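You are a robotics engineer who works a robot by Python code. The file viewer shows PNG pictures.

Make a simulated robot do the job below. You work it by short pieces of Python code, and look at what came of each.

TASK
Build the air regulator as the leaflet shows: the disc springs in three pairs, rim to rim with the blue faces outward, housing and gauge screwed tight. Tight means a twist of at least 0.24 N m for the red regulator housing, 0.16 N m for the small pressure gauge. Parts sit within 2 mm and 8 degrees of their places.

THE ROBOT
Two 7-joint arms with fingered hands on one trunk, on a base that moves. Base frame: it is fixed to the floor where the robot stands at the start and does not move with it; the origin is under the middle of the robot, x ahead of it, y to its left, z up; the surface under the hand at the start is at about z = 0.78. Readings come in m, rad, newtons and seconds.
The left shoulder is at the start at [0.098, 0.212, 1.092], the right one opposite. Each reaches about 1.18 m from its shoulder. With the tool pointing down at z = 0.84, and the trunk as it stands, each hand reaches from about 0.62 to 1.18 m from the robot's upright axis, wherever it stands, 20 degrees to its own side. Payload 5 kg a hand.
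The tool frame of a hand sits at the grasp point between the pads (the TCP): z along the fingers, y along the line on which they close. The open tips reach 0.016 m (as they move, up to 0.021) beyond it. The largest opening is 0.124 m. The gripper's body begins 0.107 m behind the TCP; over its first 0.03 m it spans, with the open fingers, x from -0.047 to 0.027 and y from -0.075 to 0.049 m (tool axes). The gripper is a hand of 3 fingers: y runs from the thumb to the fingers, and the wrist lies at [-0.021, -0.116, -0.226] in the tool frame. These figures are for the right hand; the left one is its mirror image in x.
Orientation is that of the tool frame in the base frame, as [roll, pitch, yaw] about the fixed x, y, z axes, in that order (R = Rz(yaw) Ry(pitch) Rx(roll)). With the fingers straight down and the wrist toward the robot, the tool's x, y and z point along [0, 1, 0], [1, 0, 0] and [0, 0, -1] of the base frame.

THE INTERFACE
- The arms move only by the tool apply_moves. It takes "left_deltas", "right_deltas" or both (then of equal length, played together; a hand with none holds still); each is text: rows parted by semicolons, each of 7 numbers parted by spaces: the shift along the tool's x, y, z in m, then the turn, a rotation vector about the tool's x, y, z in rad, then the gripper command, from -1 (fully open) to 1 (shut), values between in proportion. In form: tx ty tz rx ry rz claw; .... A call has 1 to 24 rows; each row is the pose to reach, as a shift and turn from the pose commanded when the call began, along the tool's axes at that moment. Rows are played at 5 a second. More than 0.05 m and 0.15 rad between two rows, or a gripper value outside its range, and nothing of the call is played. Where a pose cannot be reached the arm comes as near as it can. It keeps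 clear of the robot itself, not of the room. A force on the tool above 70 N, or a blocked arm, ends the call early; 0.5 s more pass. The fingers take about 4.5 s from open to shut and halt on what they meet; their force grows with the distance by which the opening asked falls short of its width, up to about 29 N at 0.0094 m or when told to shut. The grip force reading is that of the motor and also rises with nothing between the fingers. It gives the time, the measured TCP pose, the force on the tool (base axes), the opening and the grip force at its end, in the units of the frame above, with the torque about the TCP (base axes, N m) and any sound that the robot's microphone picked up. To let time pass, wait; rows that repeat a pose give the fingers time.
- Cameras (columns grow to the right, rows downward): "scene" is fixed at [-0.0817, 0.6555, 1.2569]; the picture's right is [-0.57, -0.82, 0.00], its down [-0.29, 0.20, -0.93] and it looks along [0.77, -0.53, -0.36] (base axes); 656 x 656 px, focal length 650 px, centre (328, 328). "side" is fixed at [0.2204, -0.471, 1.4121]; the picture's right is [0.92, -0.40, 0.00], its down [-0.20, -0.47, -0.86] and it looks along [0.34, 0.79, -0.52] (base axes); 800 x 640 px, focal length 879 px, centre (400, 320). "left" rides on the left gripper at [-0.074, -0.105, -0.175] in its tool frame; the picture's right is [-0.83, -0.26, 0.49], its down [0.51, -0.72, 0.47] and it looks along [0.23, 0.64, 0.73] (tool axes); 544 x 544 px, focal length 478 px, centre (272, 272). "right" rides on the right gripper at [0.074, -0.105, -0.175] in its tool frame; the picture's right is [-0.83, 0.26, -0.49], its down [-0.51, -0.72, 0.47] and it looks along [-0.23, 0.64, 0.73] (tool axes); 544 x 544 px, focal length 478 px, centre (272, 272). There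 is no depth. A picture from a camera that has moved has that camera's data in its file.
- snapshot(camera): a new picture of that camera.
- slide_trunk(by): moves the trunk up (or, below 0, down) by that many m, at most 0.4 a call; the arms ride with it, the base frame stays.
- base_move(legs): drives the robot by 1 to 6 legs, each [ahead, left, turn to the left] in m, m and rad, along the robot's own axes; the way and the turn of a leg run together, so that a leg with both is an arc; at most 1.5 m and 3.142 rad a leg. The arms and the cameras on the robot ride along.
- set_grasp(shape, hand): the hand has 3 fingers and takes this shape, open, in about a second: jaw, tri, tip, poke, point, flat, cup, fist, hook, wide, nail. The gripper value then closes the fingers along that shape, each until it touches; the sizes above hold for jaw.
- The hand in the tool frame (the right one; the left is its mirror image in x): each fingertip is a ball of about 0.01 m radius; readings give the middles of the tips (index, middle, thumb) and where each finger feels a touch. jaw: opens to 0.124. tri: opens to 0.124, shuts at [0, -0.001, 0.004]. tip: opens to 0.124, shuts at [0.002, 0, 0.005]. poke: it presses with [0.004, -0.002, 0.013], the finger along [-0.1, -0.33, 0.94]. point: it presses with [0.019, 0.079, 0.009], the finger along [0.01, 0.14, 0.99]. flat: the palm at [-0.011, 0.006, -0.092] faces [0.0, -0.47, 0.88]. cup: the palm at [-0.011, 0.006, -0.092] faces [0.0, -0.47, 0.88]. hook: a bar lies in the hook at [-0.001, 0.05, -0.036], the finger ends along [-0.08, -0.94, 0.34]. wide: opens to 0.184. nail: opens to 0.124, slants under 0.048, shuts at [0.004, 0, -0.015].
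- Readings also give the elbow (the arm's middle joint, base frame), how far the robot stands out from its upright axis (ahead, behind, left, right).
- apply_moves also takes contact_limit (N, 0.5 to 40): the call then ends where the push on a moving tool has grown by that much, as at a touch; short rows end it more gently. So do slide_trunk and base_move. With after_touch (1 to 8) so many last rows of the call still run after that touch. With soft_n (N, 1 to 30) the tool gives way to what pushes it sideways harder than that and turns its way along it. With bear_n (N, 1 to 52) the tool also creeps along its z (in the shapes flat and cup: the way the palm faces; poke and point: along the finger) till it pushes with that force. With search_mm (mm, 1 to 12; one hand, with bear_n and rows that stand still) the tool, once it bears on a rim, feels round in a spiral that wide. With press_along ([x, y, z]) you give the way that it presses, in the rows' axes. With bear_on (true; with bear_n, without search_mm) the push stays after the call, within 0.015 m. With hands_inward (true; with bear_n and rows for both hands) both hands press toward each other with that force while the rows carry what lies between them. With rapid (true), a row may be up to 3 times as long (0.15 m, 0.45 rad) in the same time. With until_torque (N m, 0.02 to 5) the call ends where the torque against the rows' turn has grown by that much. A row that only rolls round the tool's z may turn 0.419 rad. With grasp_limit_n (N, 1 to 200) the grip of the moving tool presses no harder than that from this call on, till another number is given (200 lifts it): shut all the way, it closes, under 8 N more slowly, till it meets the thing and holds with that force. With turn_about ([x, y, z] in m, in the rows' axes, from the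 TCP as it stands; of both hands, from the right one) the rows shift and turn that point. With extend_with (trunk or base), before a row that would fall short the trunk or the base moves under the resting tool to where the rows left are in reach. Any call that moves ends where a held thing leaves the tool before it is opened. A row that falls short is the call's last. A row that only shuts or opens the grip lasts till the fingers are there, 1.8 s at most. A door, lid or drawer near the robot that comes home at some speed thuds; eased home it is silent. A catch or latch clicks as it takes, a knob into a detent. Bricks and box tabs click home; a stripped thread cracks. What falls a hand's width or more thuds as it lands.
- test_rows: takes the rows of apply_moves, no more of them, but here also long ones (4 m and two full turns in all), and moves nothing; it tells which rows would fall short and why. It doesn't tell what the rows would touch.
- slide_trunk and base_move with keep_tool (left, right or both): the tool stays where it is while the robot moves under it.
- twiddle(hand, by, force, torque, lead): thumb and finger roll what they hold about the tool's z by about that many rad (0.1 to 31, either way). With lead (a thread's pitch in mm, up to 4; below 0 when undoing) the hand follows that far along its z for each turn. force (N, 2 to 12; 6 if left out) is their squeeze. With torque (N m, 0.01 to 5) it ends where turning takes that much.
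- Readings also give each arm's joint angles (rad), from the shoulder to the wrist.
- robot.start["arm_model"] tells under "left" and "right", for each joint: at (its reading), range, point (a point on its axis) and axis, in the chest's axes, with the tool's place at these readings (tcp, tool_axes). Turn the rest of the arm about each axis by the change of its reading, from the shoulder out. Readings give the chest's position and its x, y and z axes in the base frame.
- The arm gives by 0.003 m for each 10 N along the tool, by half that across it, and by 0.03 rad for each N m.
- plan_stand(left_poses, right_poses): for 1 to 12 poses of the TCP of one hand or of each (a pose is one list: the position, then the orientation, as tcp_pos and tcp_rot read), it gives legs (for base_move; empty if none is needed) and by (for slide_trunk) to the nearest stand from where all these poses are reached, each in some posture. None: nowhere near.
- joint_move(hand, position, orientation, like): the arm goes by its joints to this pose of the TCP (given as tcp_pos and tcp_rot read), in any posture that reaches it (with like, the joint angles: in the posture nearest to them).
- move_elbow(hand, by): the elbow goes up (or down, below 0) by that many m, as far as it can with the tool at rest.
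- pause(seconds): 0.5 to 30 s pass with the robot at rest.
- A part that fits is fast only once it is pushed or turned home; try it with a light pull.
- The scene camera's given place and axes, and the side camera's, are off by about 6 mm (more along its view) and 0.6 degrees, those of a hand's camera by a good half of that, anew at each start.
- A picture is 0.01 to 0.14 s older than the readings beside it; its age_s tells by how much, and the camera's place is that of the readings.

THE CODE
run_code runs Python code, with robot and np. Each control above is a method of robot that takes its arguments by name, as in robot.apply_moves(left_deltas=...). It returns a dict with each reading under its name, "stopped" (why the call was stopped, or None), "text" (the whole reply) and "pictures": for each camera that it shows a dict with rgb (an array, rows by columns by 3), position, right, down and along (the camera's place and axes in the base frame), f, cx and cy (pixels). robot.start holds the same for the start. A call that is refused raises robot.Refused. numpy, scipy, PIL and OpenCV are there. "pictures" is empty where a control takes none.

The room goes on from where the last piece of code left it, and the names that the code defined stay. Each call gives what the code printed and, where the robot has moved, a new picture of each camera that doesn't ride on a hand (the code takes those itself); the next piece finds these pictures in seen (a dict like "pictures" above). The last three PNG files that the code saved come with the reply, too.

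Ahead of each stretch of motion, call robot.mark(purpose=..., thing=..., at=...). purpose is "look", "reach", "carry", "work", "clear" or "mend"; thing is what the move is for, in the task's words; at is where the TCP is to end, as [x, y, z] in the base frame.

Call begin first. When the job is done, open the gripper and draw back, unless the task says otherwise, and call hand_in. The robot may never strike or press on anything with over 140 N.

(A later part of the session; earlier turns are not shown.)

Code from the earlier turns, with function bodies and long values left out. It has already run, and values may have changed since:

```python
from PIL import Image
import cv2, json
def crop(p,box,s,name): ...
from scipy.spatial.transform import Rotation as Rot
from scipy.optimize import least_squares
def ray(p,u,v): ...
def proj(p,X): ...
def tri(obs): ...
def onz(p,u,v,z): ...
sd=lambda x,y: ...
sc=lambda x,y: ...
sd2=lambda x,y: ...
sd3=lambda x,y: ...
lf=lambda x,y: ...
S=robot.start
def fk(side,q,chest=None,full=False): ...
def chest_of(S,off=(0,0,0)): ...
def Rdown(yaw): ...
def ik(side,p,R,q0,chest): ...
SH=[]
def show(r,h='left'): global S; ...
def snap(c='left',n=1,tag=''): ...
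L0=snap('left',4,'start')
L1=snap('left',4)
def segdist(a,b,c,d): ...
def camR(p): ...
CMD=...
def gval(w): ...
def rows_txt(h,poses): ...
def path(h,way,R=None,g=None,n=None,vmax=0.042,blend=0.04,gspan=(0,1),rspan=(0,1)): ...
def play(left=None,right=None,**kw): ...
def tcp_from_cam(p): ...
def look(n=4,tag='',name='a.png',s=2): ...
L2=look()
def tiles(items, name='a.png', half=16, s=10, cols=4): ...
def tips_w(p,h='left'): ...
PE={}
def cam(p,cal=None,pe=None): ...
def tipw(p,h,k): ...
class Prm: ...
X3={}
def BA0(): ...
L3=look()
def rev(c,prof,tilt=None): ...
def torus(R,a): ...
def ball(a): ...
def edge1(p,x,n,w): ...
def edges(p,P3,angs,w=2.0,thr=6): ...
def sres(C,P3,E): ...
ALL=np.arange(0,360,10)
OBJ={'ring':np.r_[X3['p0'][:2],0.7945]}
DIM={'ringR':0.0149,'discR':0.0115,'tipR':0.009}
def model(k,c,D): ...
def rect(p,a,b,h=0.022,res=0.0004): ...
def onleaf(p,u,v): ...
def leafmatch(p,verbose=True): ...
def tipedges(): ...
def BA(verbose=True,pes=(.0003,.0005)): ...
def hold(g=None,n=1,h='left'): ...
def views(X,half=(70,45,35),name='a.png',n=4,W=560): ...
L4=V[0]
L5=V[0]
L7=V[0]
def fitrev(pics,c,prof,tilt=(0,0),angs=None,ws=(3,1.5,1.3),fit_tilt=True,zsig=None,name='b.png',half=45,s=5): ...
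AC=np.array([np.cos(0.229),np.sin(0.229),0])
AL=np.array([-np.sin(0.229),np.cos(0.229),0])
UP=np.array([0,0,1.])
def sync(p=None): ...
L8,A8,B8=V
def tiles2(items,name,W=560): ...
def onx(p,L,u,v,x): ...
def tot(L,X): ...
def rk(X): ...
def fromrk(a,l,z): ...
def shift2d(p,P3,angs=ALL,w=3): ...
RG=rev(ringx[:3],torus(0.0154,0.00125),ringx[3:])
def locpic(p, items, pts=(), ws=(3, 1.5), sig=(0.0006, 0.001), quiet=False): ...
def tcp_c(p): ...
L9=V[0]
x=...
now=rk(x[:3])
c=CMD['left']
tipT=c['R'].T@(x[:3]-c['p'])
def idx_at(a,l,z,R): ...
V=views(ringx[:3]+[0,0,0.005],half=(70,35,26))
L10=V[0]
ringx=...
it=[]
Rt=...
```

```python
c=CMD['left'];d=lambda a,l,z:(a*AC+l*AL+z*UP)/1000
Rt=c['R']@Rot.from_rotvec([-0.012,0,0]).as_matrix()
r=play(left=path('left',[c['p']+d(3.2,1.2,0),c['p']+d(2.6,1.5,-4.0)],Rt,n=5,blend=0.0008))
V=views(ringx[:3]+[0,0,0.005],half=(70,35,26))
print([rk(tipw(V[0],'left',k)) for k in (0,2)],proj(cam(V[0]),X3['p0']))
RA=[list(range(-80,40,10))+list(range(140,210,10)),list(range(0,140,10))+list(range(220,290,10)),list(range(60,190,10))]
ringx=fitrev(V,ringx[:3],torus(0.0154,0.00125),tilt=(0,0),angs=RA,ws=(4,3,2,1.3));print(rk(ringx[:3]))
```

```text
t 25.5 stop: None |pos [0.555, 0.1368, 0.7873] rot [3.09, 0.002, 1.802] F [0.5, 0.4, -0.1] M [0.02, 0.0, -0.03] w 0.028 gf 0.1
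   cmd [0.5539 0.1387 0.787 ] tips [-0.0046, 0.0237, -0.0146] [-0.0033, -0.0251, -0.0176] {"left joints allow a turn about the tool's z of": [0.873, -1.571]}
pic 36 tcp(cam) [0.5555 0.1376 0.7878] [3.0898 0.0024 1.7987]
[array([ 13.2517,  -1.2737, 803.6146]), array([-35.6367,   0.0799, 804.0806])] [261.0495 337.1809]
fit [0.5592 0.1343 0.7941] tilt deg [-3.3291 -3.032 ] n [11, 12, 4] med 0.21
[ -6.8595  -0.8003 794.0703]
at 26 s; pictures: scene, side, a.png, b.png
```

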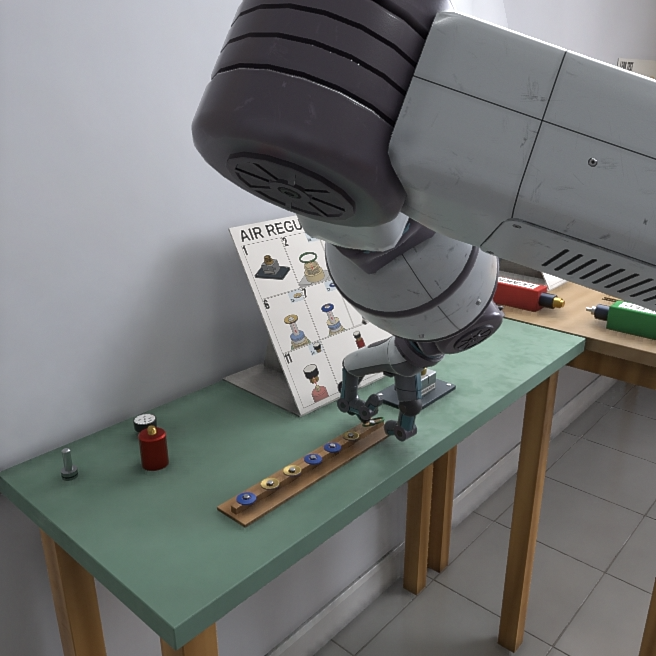

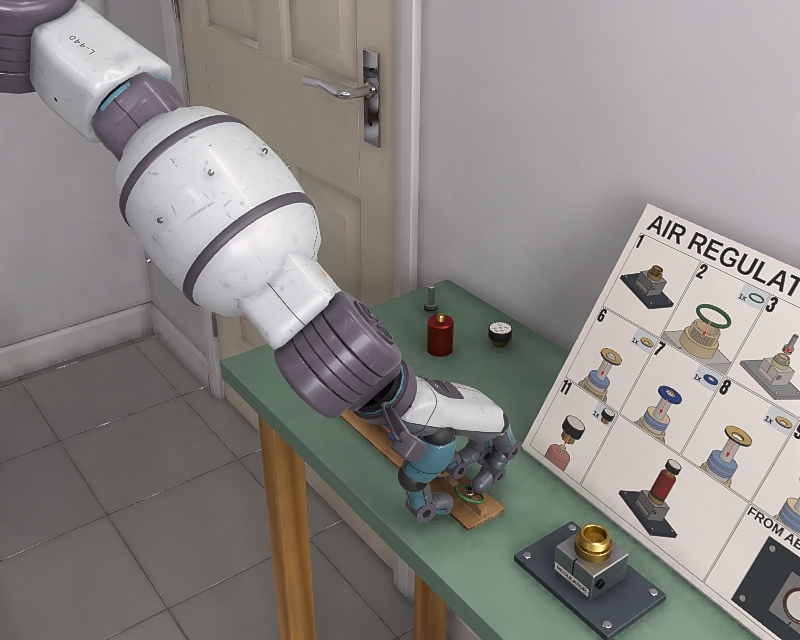

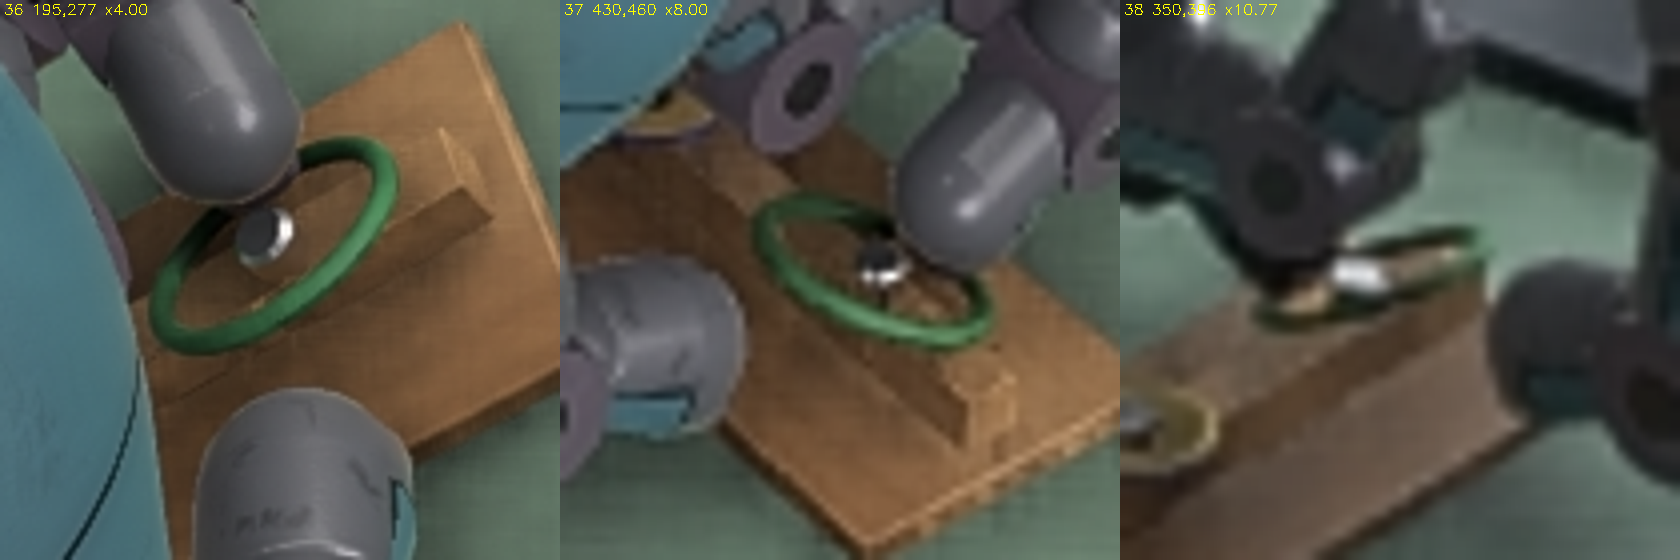

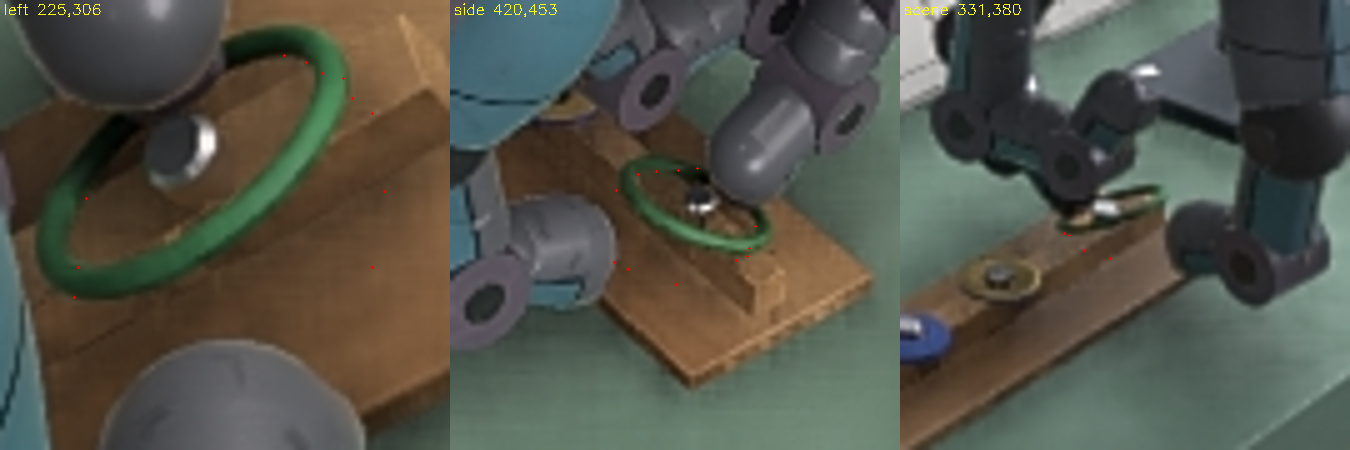

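```python
x=fitrev(V,fromrk(-3,0,797),torus(0.0154,0.00125),tilt=(0.4*AL)[:2],angs=[list(range(-80,210,10)),list(range(-10,280,10)),list(range(-60,150,10))],ws=(6,4,2,1.3));print(rk(x[:3]))
c=CMD['left']
r=play(left=path('left',[c['p']+d(3.5,0,2.0),c['p']+d(5,0.3,6),c['p']+d(10.5,0.6,6.5)],n=5,blend=0.001))
V=views(OBJ['ring']+[0,0,0.003],half=(70,35,26))
print([rk(tipw(V[0],'left',k)) for k in (0,2)],proj(cam(V[0]),X3['p0']))
```

```text
fit [0.5645 0.137  0.7981] tilt deg [-1.6228 28.0857] n [17, 17, 18] med 0.36
[ -1.0846   0.6675 798.0843]
t 27.0 stop: None |pos [0.566, 0.1402, 0.7949] rot [3.09, 0.002, 1.802] F [0.1, -0.4, 0.3] M [-0.01, -0.01, 0.01] w 0.028 gf 0.1
   cmd [0.564  0.1417 0.7935] tips [-0.0046, 0.0237, -0.0146] [-0.0033, -0.0251, -0.0176] {"left joints allow a turn about the tool's z of": [0.873, -1.745]}
pic 39 tcp(cam) [0.5669 0.141  0.7943] [3.0882 0.0019 1.7987]
[array([ 25.0388,  -0.603 , 810.1712]), array([-23.8504,   0.75  , 810.558 ])] [275.6118 363.4114]
at 27 s; pictures: scene, side, b.png, a.png
```

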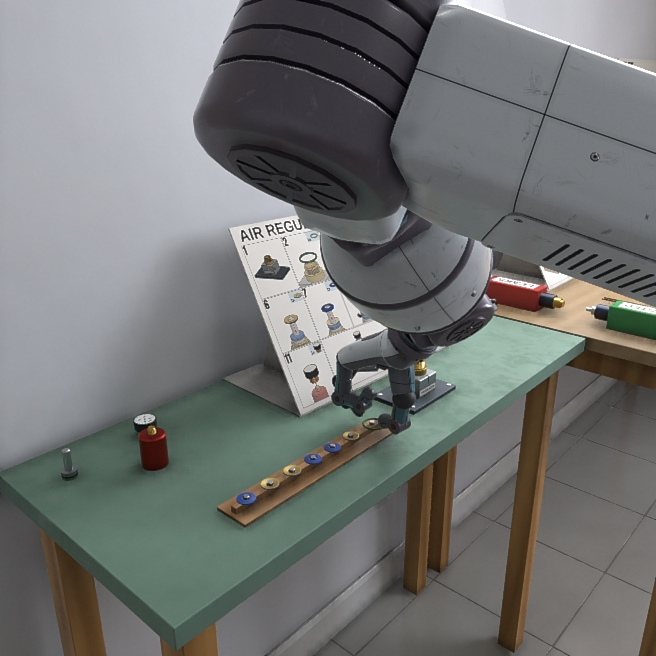

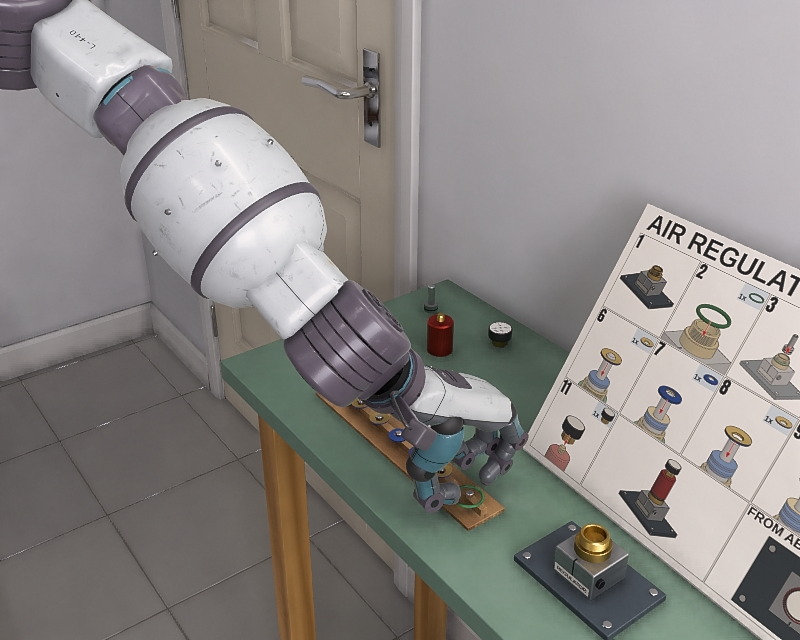

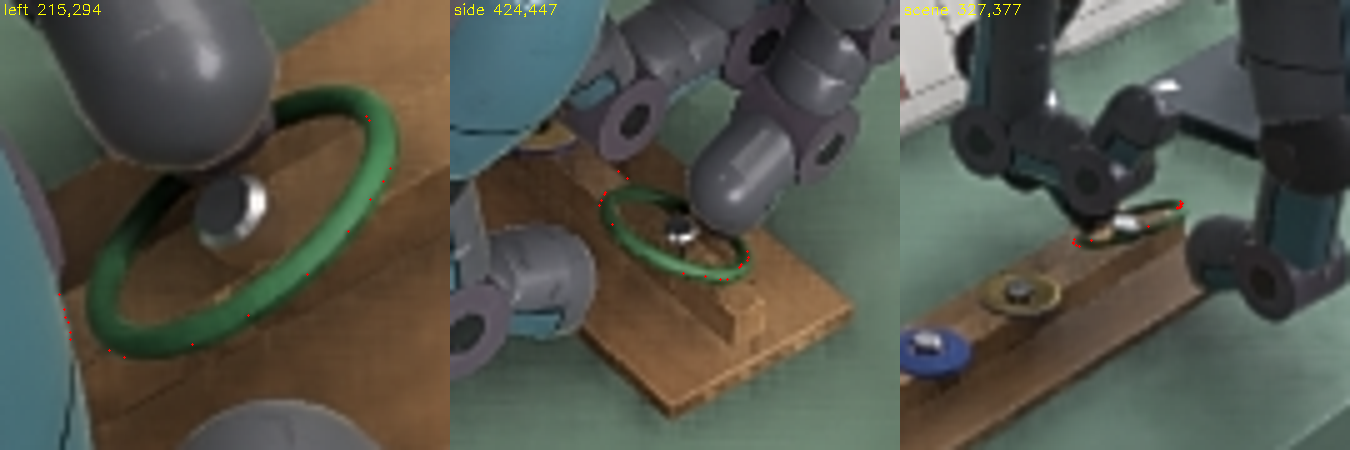

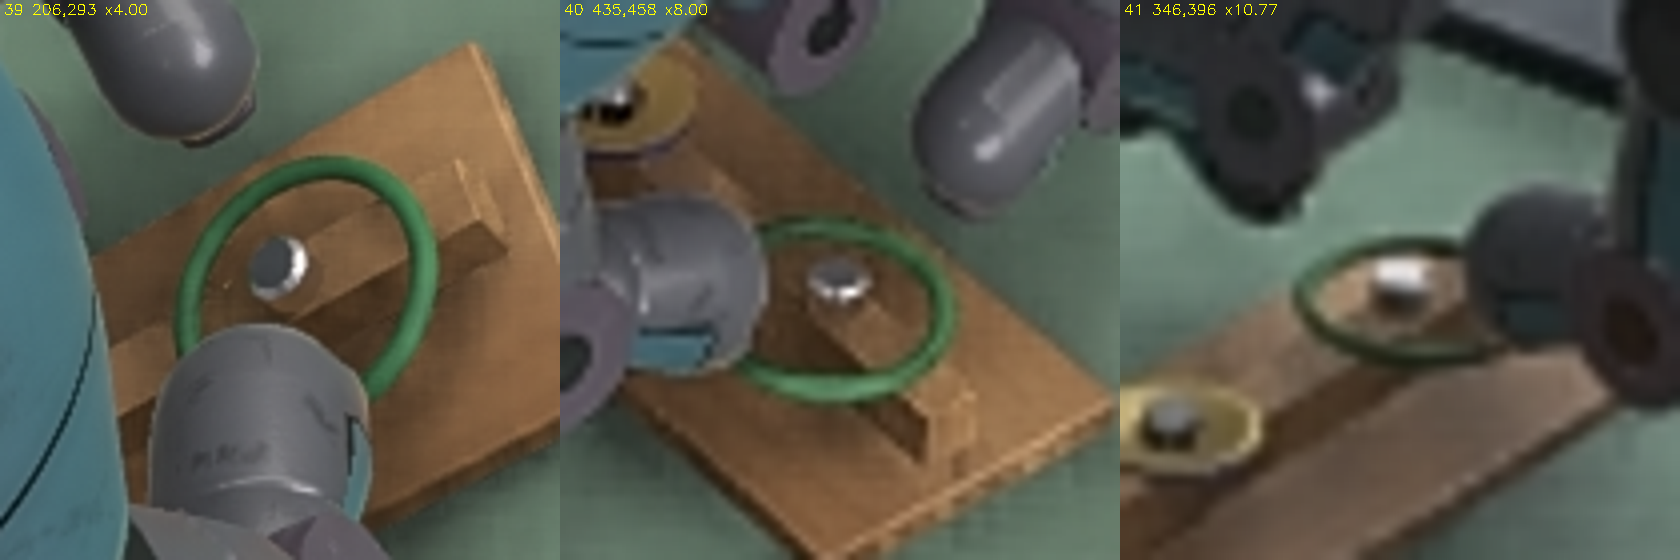

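```python
locpic(V[0],[],pts=[(X3['p0'],206+274/4,293+265/4,0.4)])
RA=[list(range(-190,40,10)),list(range(-120,130,10)),list(range(70,280,10))]
ringx=fitrev(V,fromrk(-2.5,0,794.2),torus(0.0154,0.00125),tilt=(0,0),angs=RA,ws=(4,3,2,1.3));print(rk(ringx[:3]))
t,Rt=tcp_c(V[0]);print([rk(t+Rt@np.array(S['left_fingertips'][k])) for k in (0,2)],(t-CMD['left']['p'])*1000)
print('nail corners',onx(V[0],V[0],206+188/4,293+149/4,-0.0046+0.0045),onx(V[0],V[0],206+252/4,293+113/4,-0.0046-0.0045))
it=[]
for p in (L4,L5): it+=[(p,OBJ['ring']+AC*0.02,32,[]),(SH[p['id']+1],OBJ['ring']+AC*0.02,16,[]),(SH[p['id']+2],OBJ['ring'],26,[])]
tiles2(it,'a.png')
```

```text
pose corr 39 [-1.7    -0.108  -0.5305 -0.1554  0.405   0.119 ] med 0.25
fit [0.5634 0.1352 0.7941] tilt deg [0.3877 0.2726] n [22, 18, 20] med 0.16
[ -2.5343  -0.8813 794.0793]
[array([ 23.2845,  -0.3151, 809.5777]), array([-25.6046,   1.0321, 809.9854])] [ 1.0988 -0.8536  0.2203]
nail corners [-0.1    13.9949 -8.6535] [-9.1    13.6515 -8.9048]
at 27 s; pictures: b.png, a.png
```

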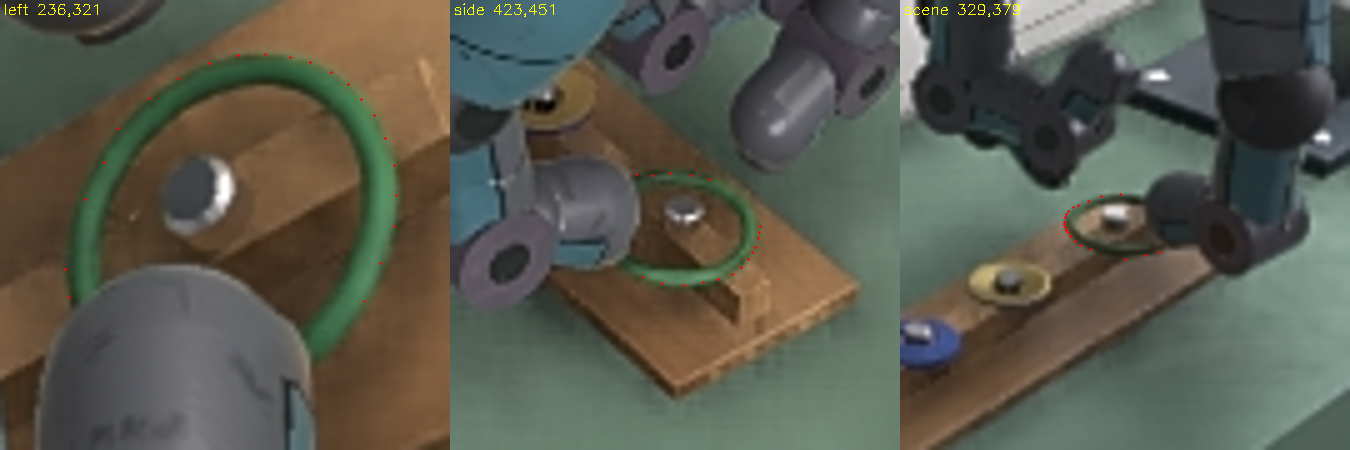

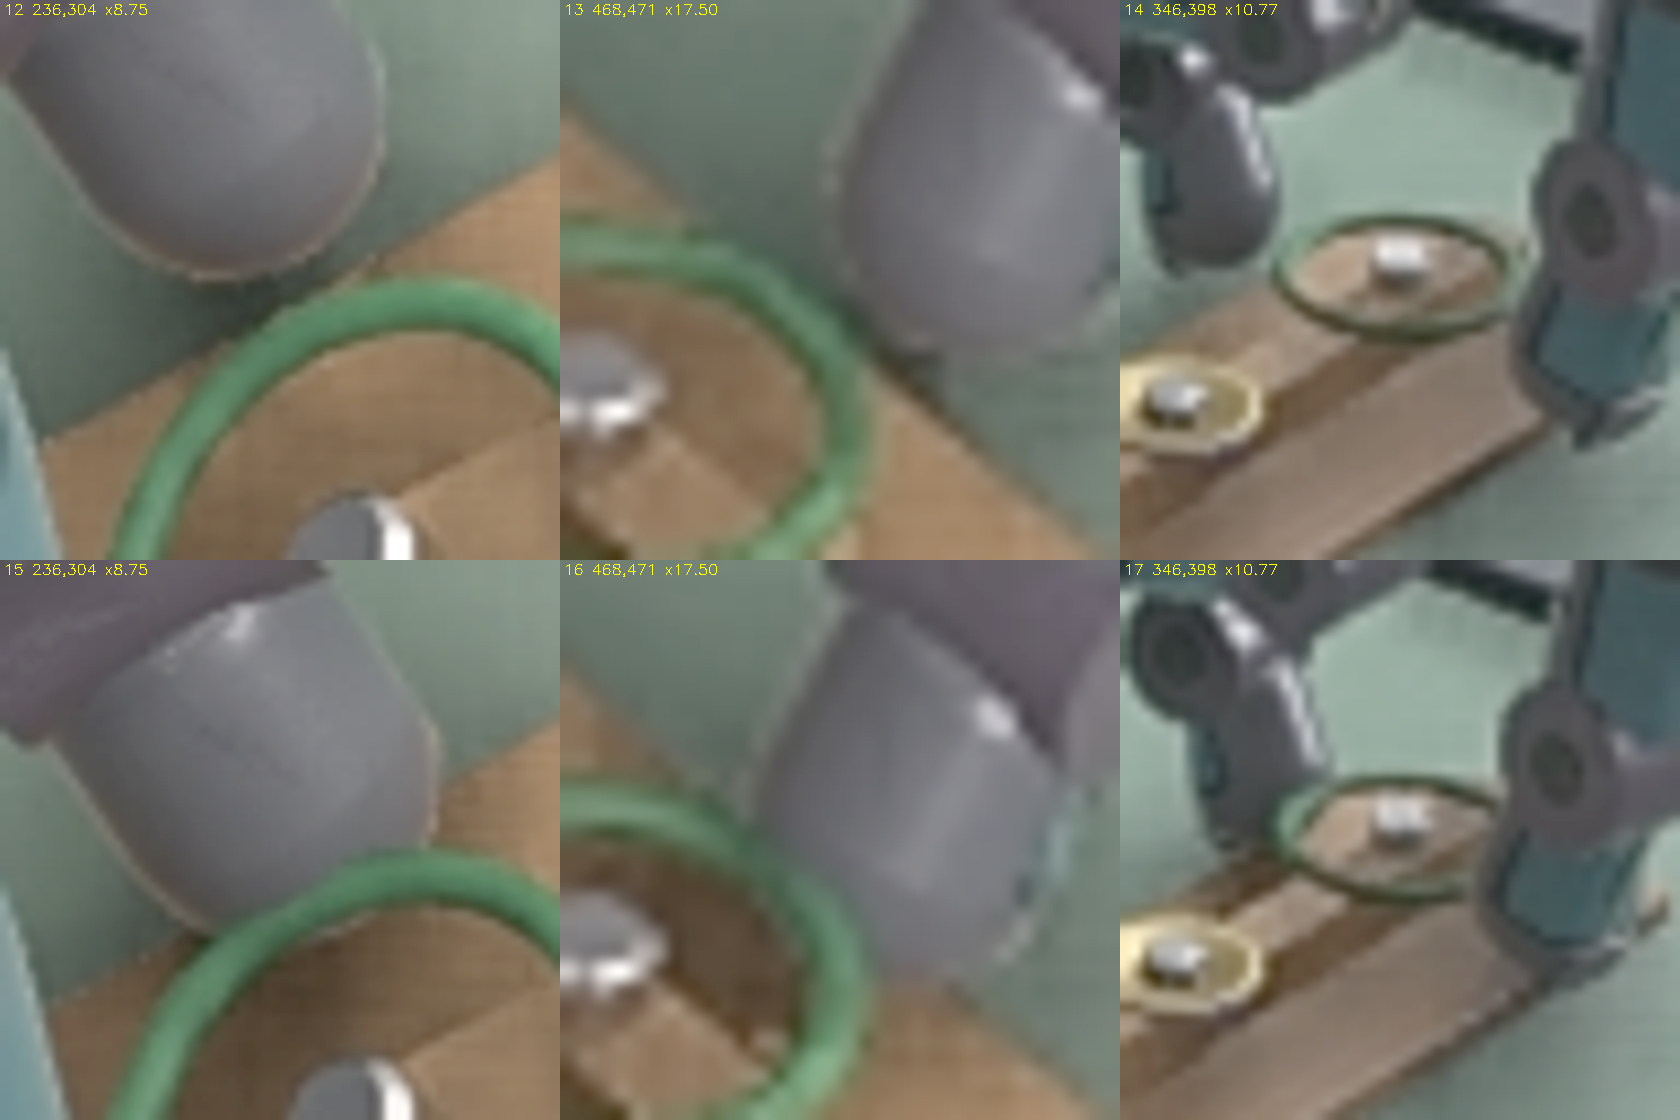

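```python
c=CMD['left'];Rt=c['R']@Rot.from_rotvec([0.012,0,0]).as_matrix()
tgt=c['p']+d(-2.0,-1.2,-7.7)
robot.mark(purpose='mend',thing='O-ring',at=list(tgt))
ps=path('left',[tgt],Rt,g=gval(0.036),n=6,gspan=(0,0.15))
r=play(left=ps)
V=views(OBJ['ring']+[0,0,0.003],half=(70,35,26),name='b.png');print([rk(tipw(V[0],'left',k)) for k in (0,2)])
x=fitrev(V,ringx[:3],torus(0.0154,0.00125),angs=RA,name=None)
if np.linalg.norm(x[:3]-ringx[:3])<0.0012 and np.abs(x[3:]).max()<0.08 and 'left_touch' not in r:
    r=play(left=hold(1.0,1),grasp_limit_n=2)
    V=views(OBJ['ring']+[0,0,0.003],half=(70,35,26));print([rk(tipw(V[0],'left',k)) for k in (0,2)])
```

```text
t 28.5 stop: None |pos [0.5629, 0.1374, 0.7867] rot [3.102, 0.001, 1.799] F [0.6, 0.5, 0.5] M [-0.03, -0.03, -0.07] w 0.0358 gf 0.0
   cmd [0.5623 0.1401 0.7858] tips [-0.0032, 0.0279, -0.0143] [-0.0035, -0.0284, -0.0166] {"left joints allow a turn about the tool's z of": [0.873, -1.745]}
pic 42 tcp(cam) [0.5624 0.1365 0.786 ] [3.103  0.0026 1.7994]
[array([ 24.0772,  -2.5637, 801.3655]), array([-32.2697,  -2.8435, 801.4914])]
fit [0.5633 0.1352 0.7939] tilt deg [2.519  0.2977] n [17, 21, 18] med 0.28
t 29.7 stop: None |pos [0.5622, 0.1382, 0.7866] rot [3.101, 0.005, 1.801] F [0.3, 0.2, 0.9] M [-0.02, -0.01, 0.01] w 0.0259 gf 1.5
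   cmd [0.5623 0.1401 0.7858] tips [-0.0049, 0.021, -0.0138] [-0.0027, -0.0254, -0.017] {'left_mean force': [-0.08, -0.04, 0.34], 'left_touch': [[-0.0044, 0.0146, -0.0081], None, [-0.0033, -0.0181, -0.0096]], 'right_mean force': [-0.08, -0.09, 0.07], "left joints allow a turn about the tool's z of": [0.873, -1.745]}
pic 45 tcp(cam) [0.5616 0.1388 0.7866] [3.1007 0.0034 1.7985]
[array([ 16.9265,  -1.7861, 801.2524]), array([-29.5626,   0.4792, 802.5446])]
at 30 s; pictures: scene, side, b.png, a.png
```

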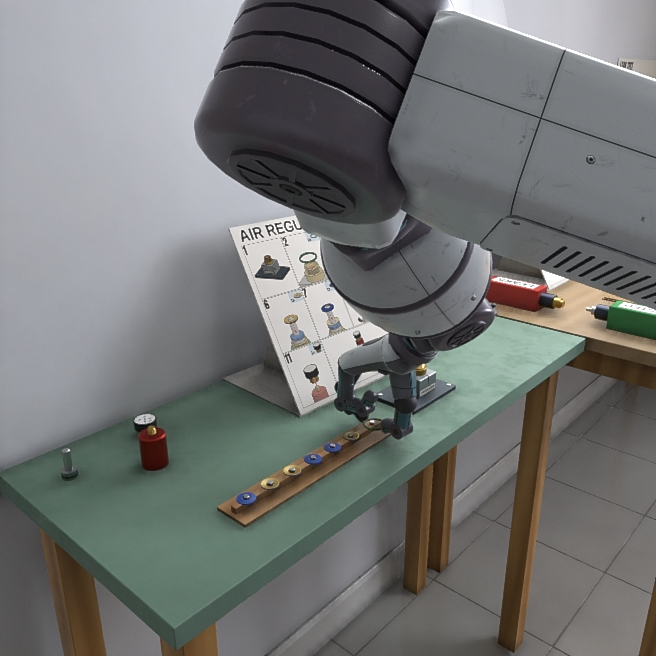

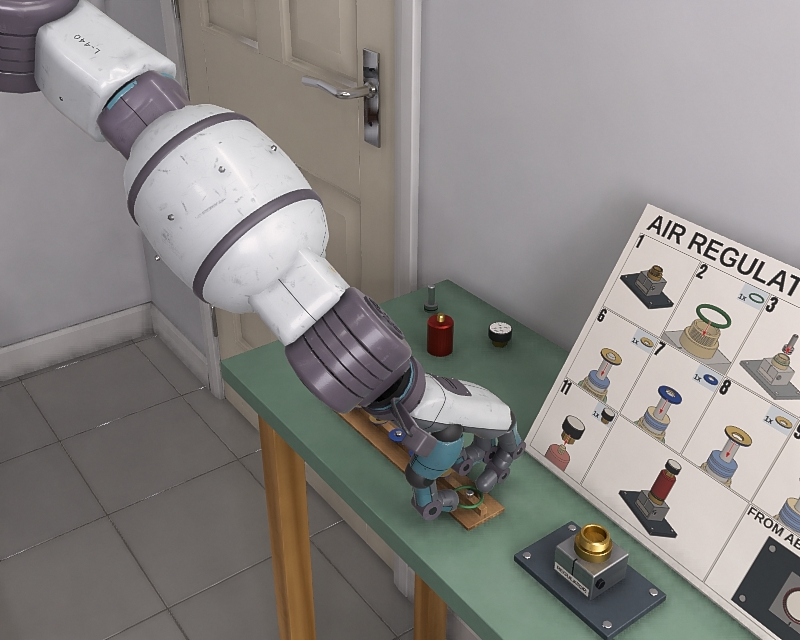

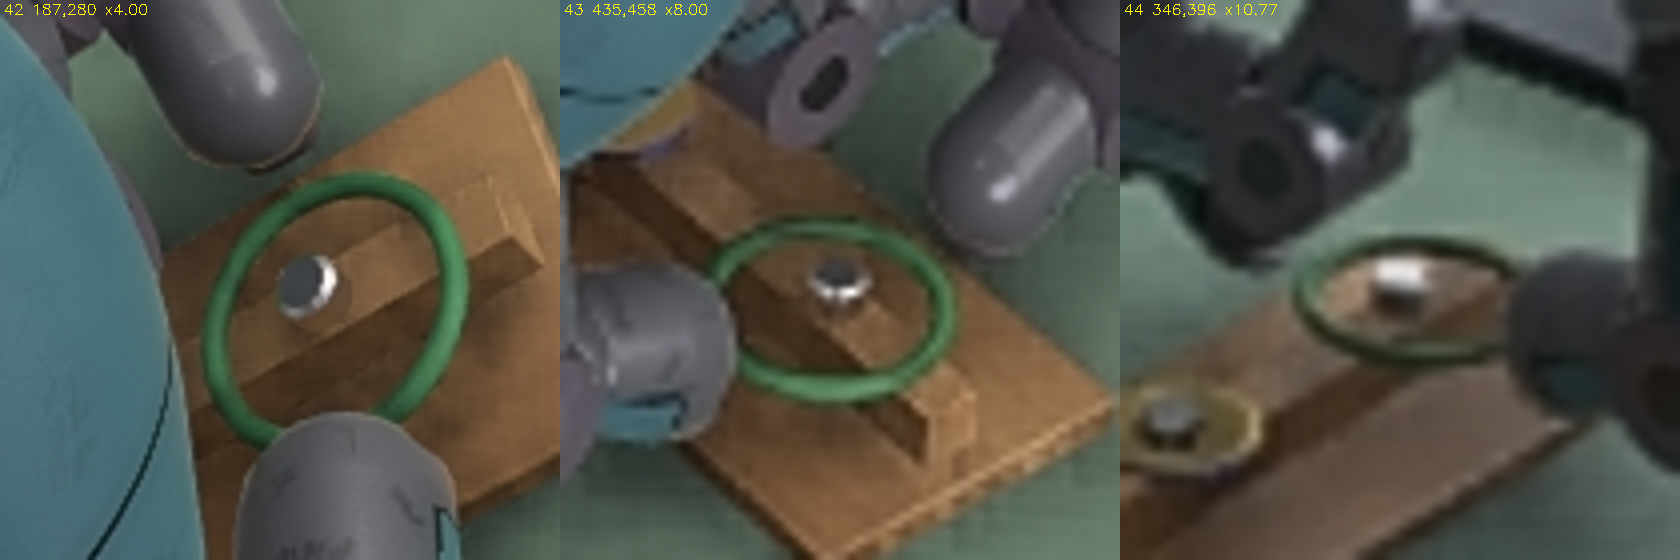

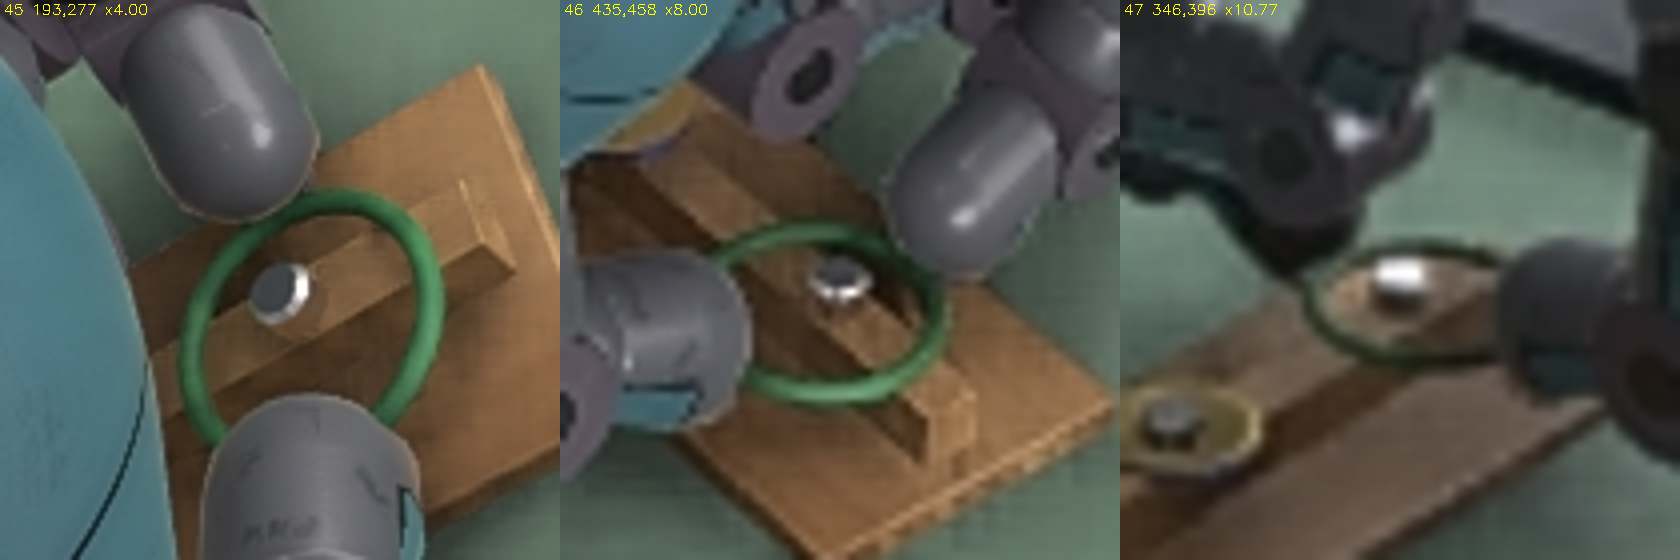

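```python
c=CMD['left'];Vprev=V
r=play(left=path('left',[c['p']+d(3.5,0,0.8),c['p']+d(4.0,0.3,4.0)],n=6,blend=0.001))
V=views(OBJ['ring']+[0,0,0.003],half=(70,35,26));print([rk(tipw(V[0],'left',k)) for k in (0,2)])
Image.fromarray(np.hstack([cv2.resize(v[0]['rgb'][290:410,210:330],None,fx=6,fy=6,interpolation=cv2.INTER_CUBIC) for v in (Vprev,V)])).save('b.png')
```

```text
t 31.0 stop: None |pos [0.567, 0.1391, 0.7909] rot [3.102, 0.005, 1.8] F [0.0, -1.2, 0.1] M [-0.01, 0.0, -0.01] w 0.025 gf 2.0
   cmd [0.5662 0.1413 0.7898] tips [-0.0049, 0.021, -0.0138] [-0.0027, -0.0254, -0.017] {'left_touch': [[-0.0029, 0.0147, -0.0075], None, [-0.0046, -0.0167, -0.0088]], "left joints allow a turn about the tool's z of": [0.873, -1.745]}
pic 48 tcp(cam) [0.5661 0.1399 0.7897] [3.1017 0.0023 1.7991]
[array([ 21.6027,  -1.7514, 804.289 ]), array([-24.8863,   0.4864, 805.6327])]
at 31 s; pictures: scene, side, a.png, b.png
```

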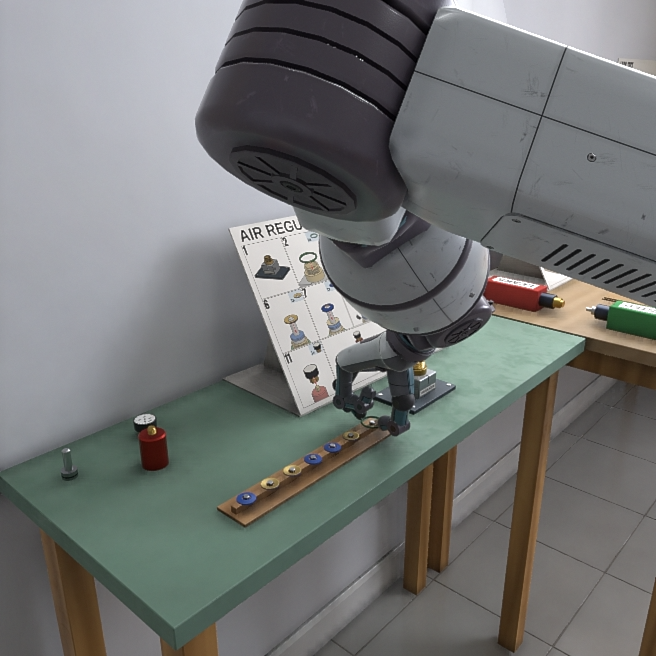

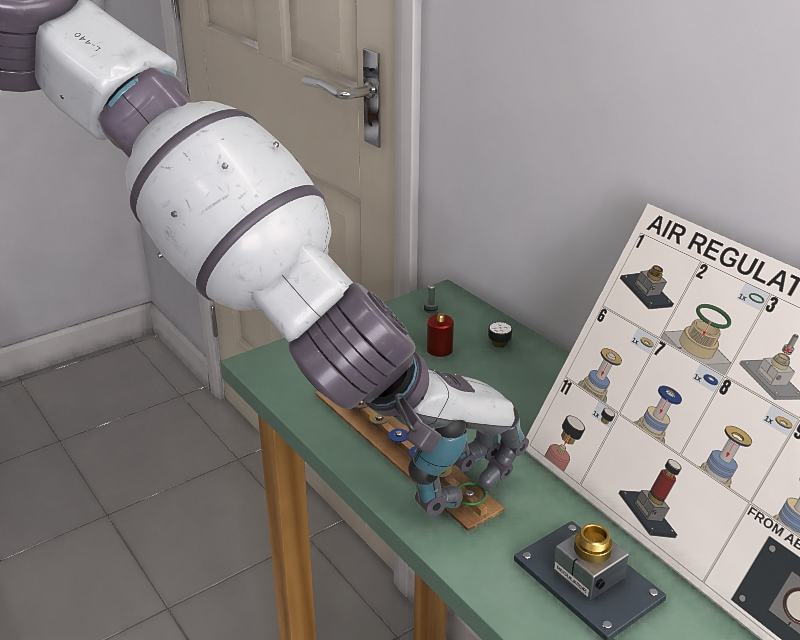

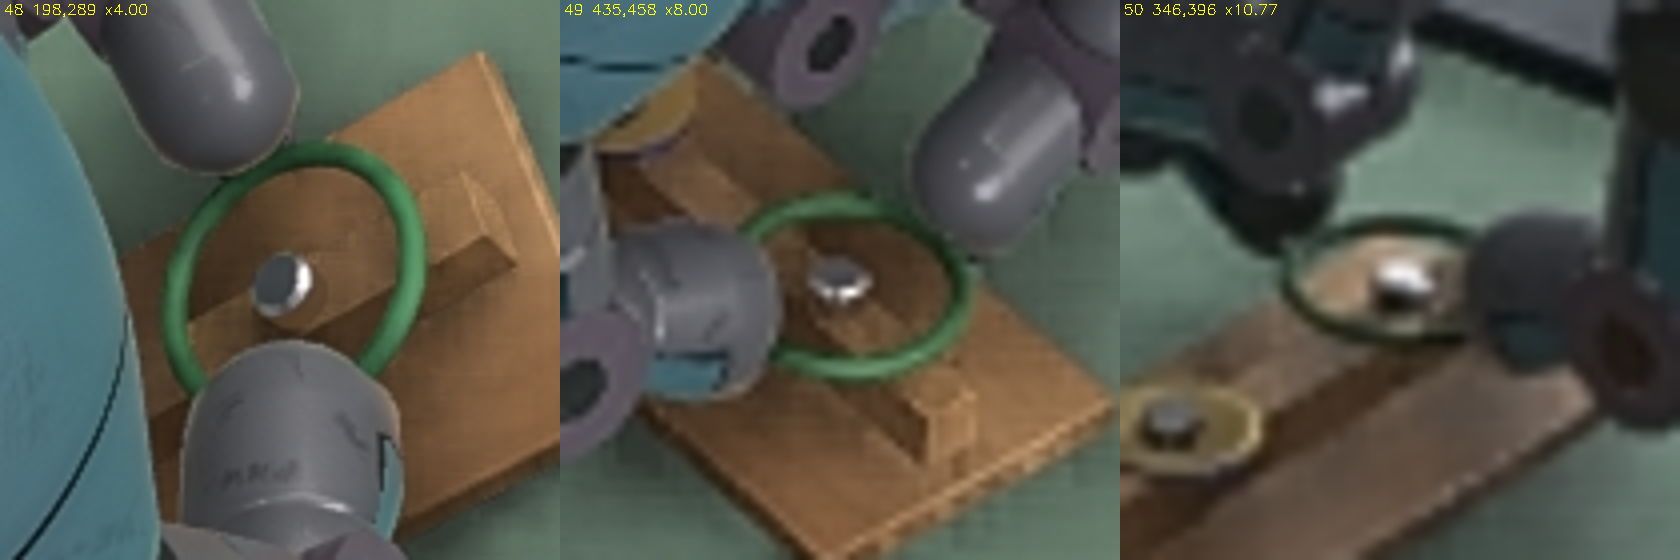

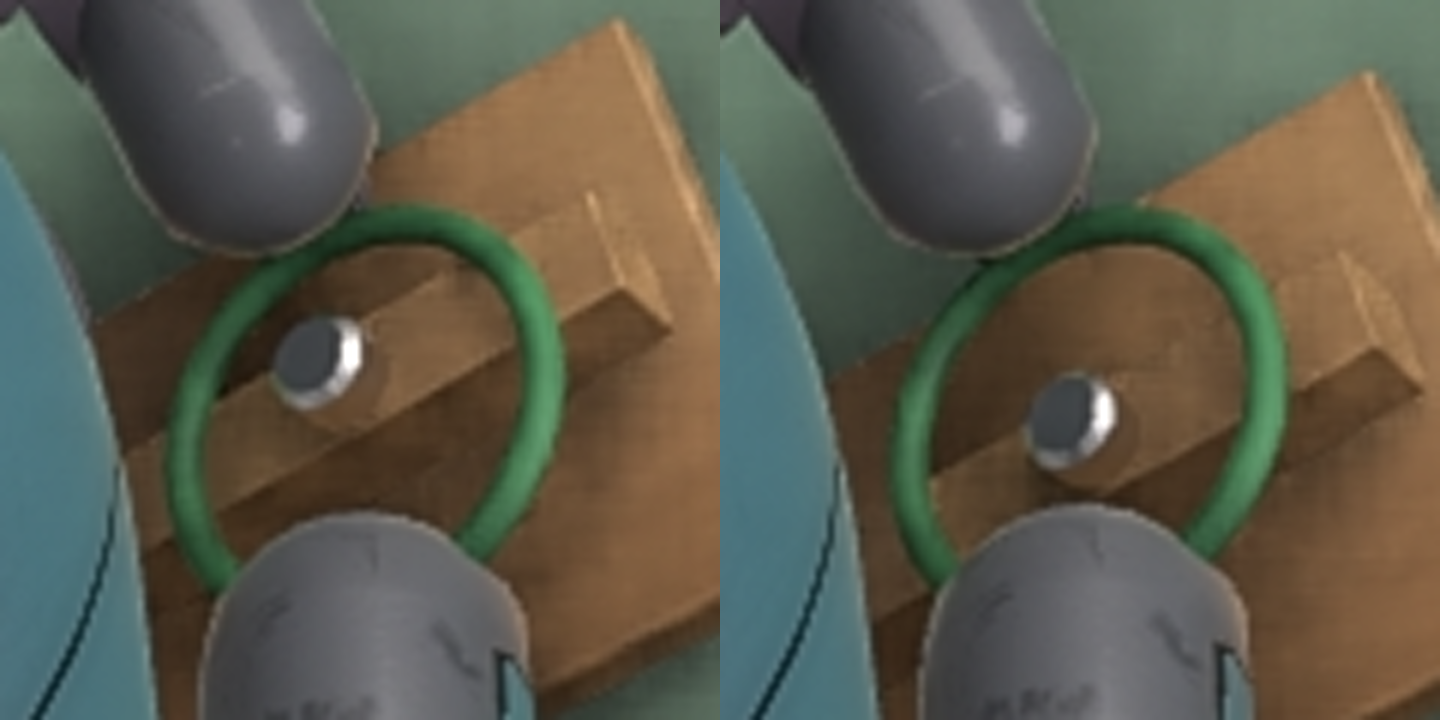

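```python
robot.mark(purpose='carry',thing='O-ring',at=[0.622,0.007,0.83])
c=CMD['left'];Vprev=V
r=play(left=path('left',[c['p']+d(0,0,10)],n=7))
V=views(OBJ['ring']+[0,0,0.012],half=(70,35,26))
a,b=[cv2.resize(v[0]['rgb'][290:410,210:330],None,fx=6,fy=6,interpolation=cv2.INTER_CUBIC) for v in (Vprev,V)]
Image.fromarray(np.hstack([a,b])).save('b.png')
```

```text
t 32.7 stop: None |pos [0.5674, 0.1379, 0.8016] rot [3.102, 0.003, 1.8] F [0.3, -0.6, -0.5] M [-0.01, -0.01, 0.0] w 0.025 gf 2.2
   cmd [0.5662 0.1413 0.7998] tips [-0.0049, 0.021, -0.0138] [-0.0027, -0.0254, -0.017] {'left_touch': [[-0.0033, 0.0147, -0.0078], None, [-0.0037, -0.0164, -0.008]], "left joints allow a turn about the tool's z of": [0.873, -1.745]}
pic 51 tcp(cam) [0.5673 0.1397 0.7989] [3.1025 0.0032 1.7973]
at 33 s; pictures: scene, side, a.png, b.png
```

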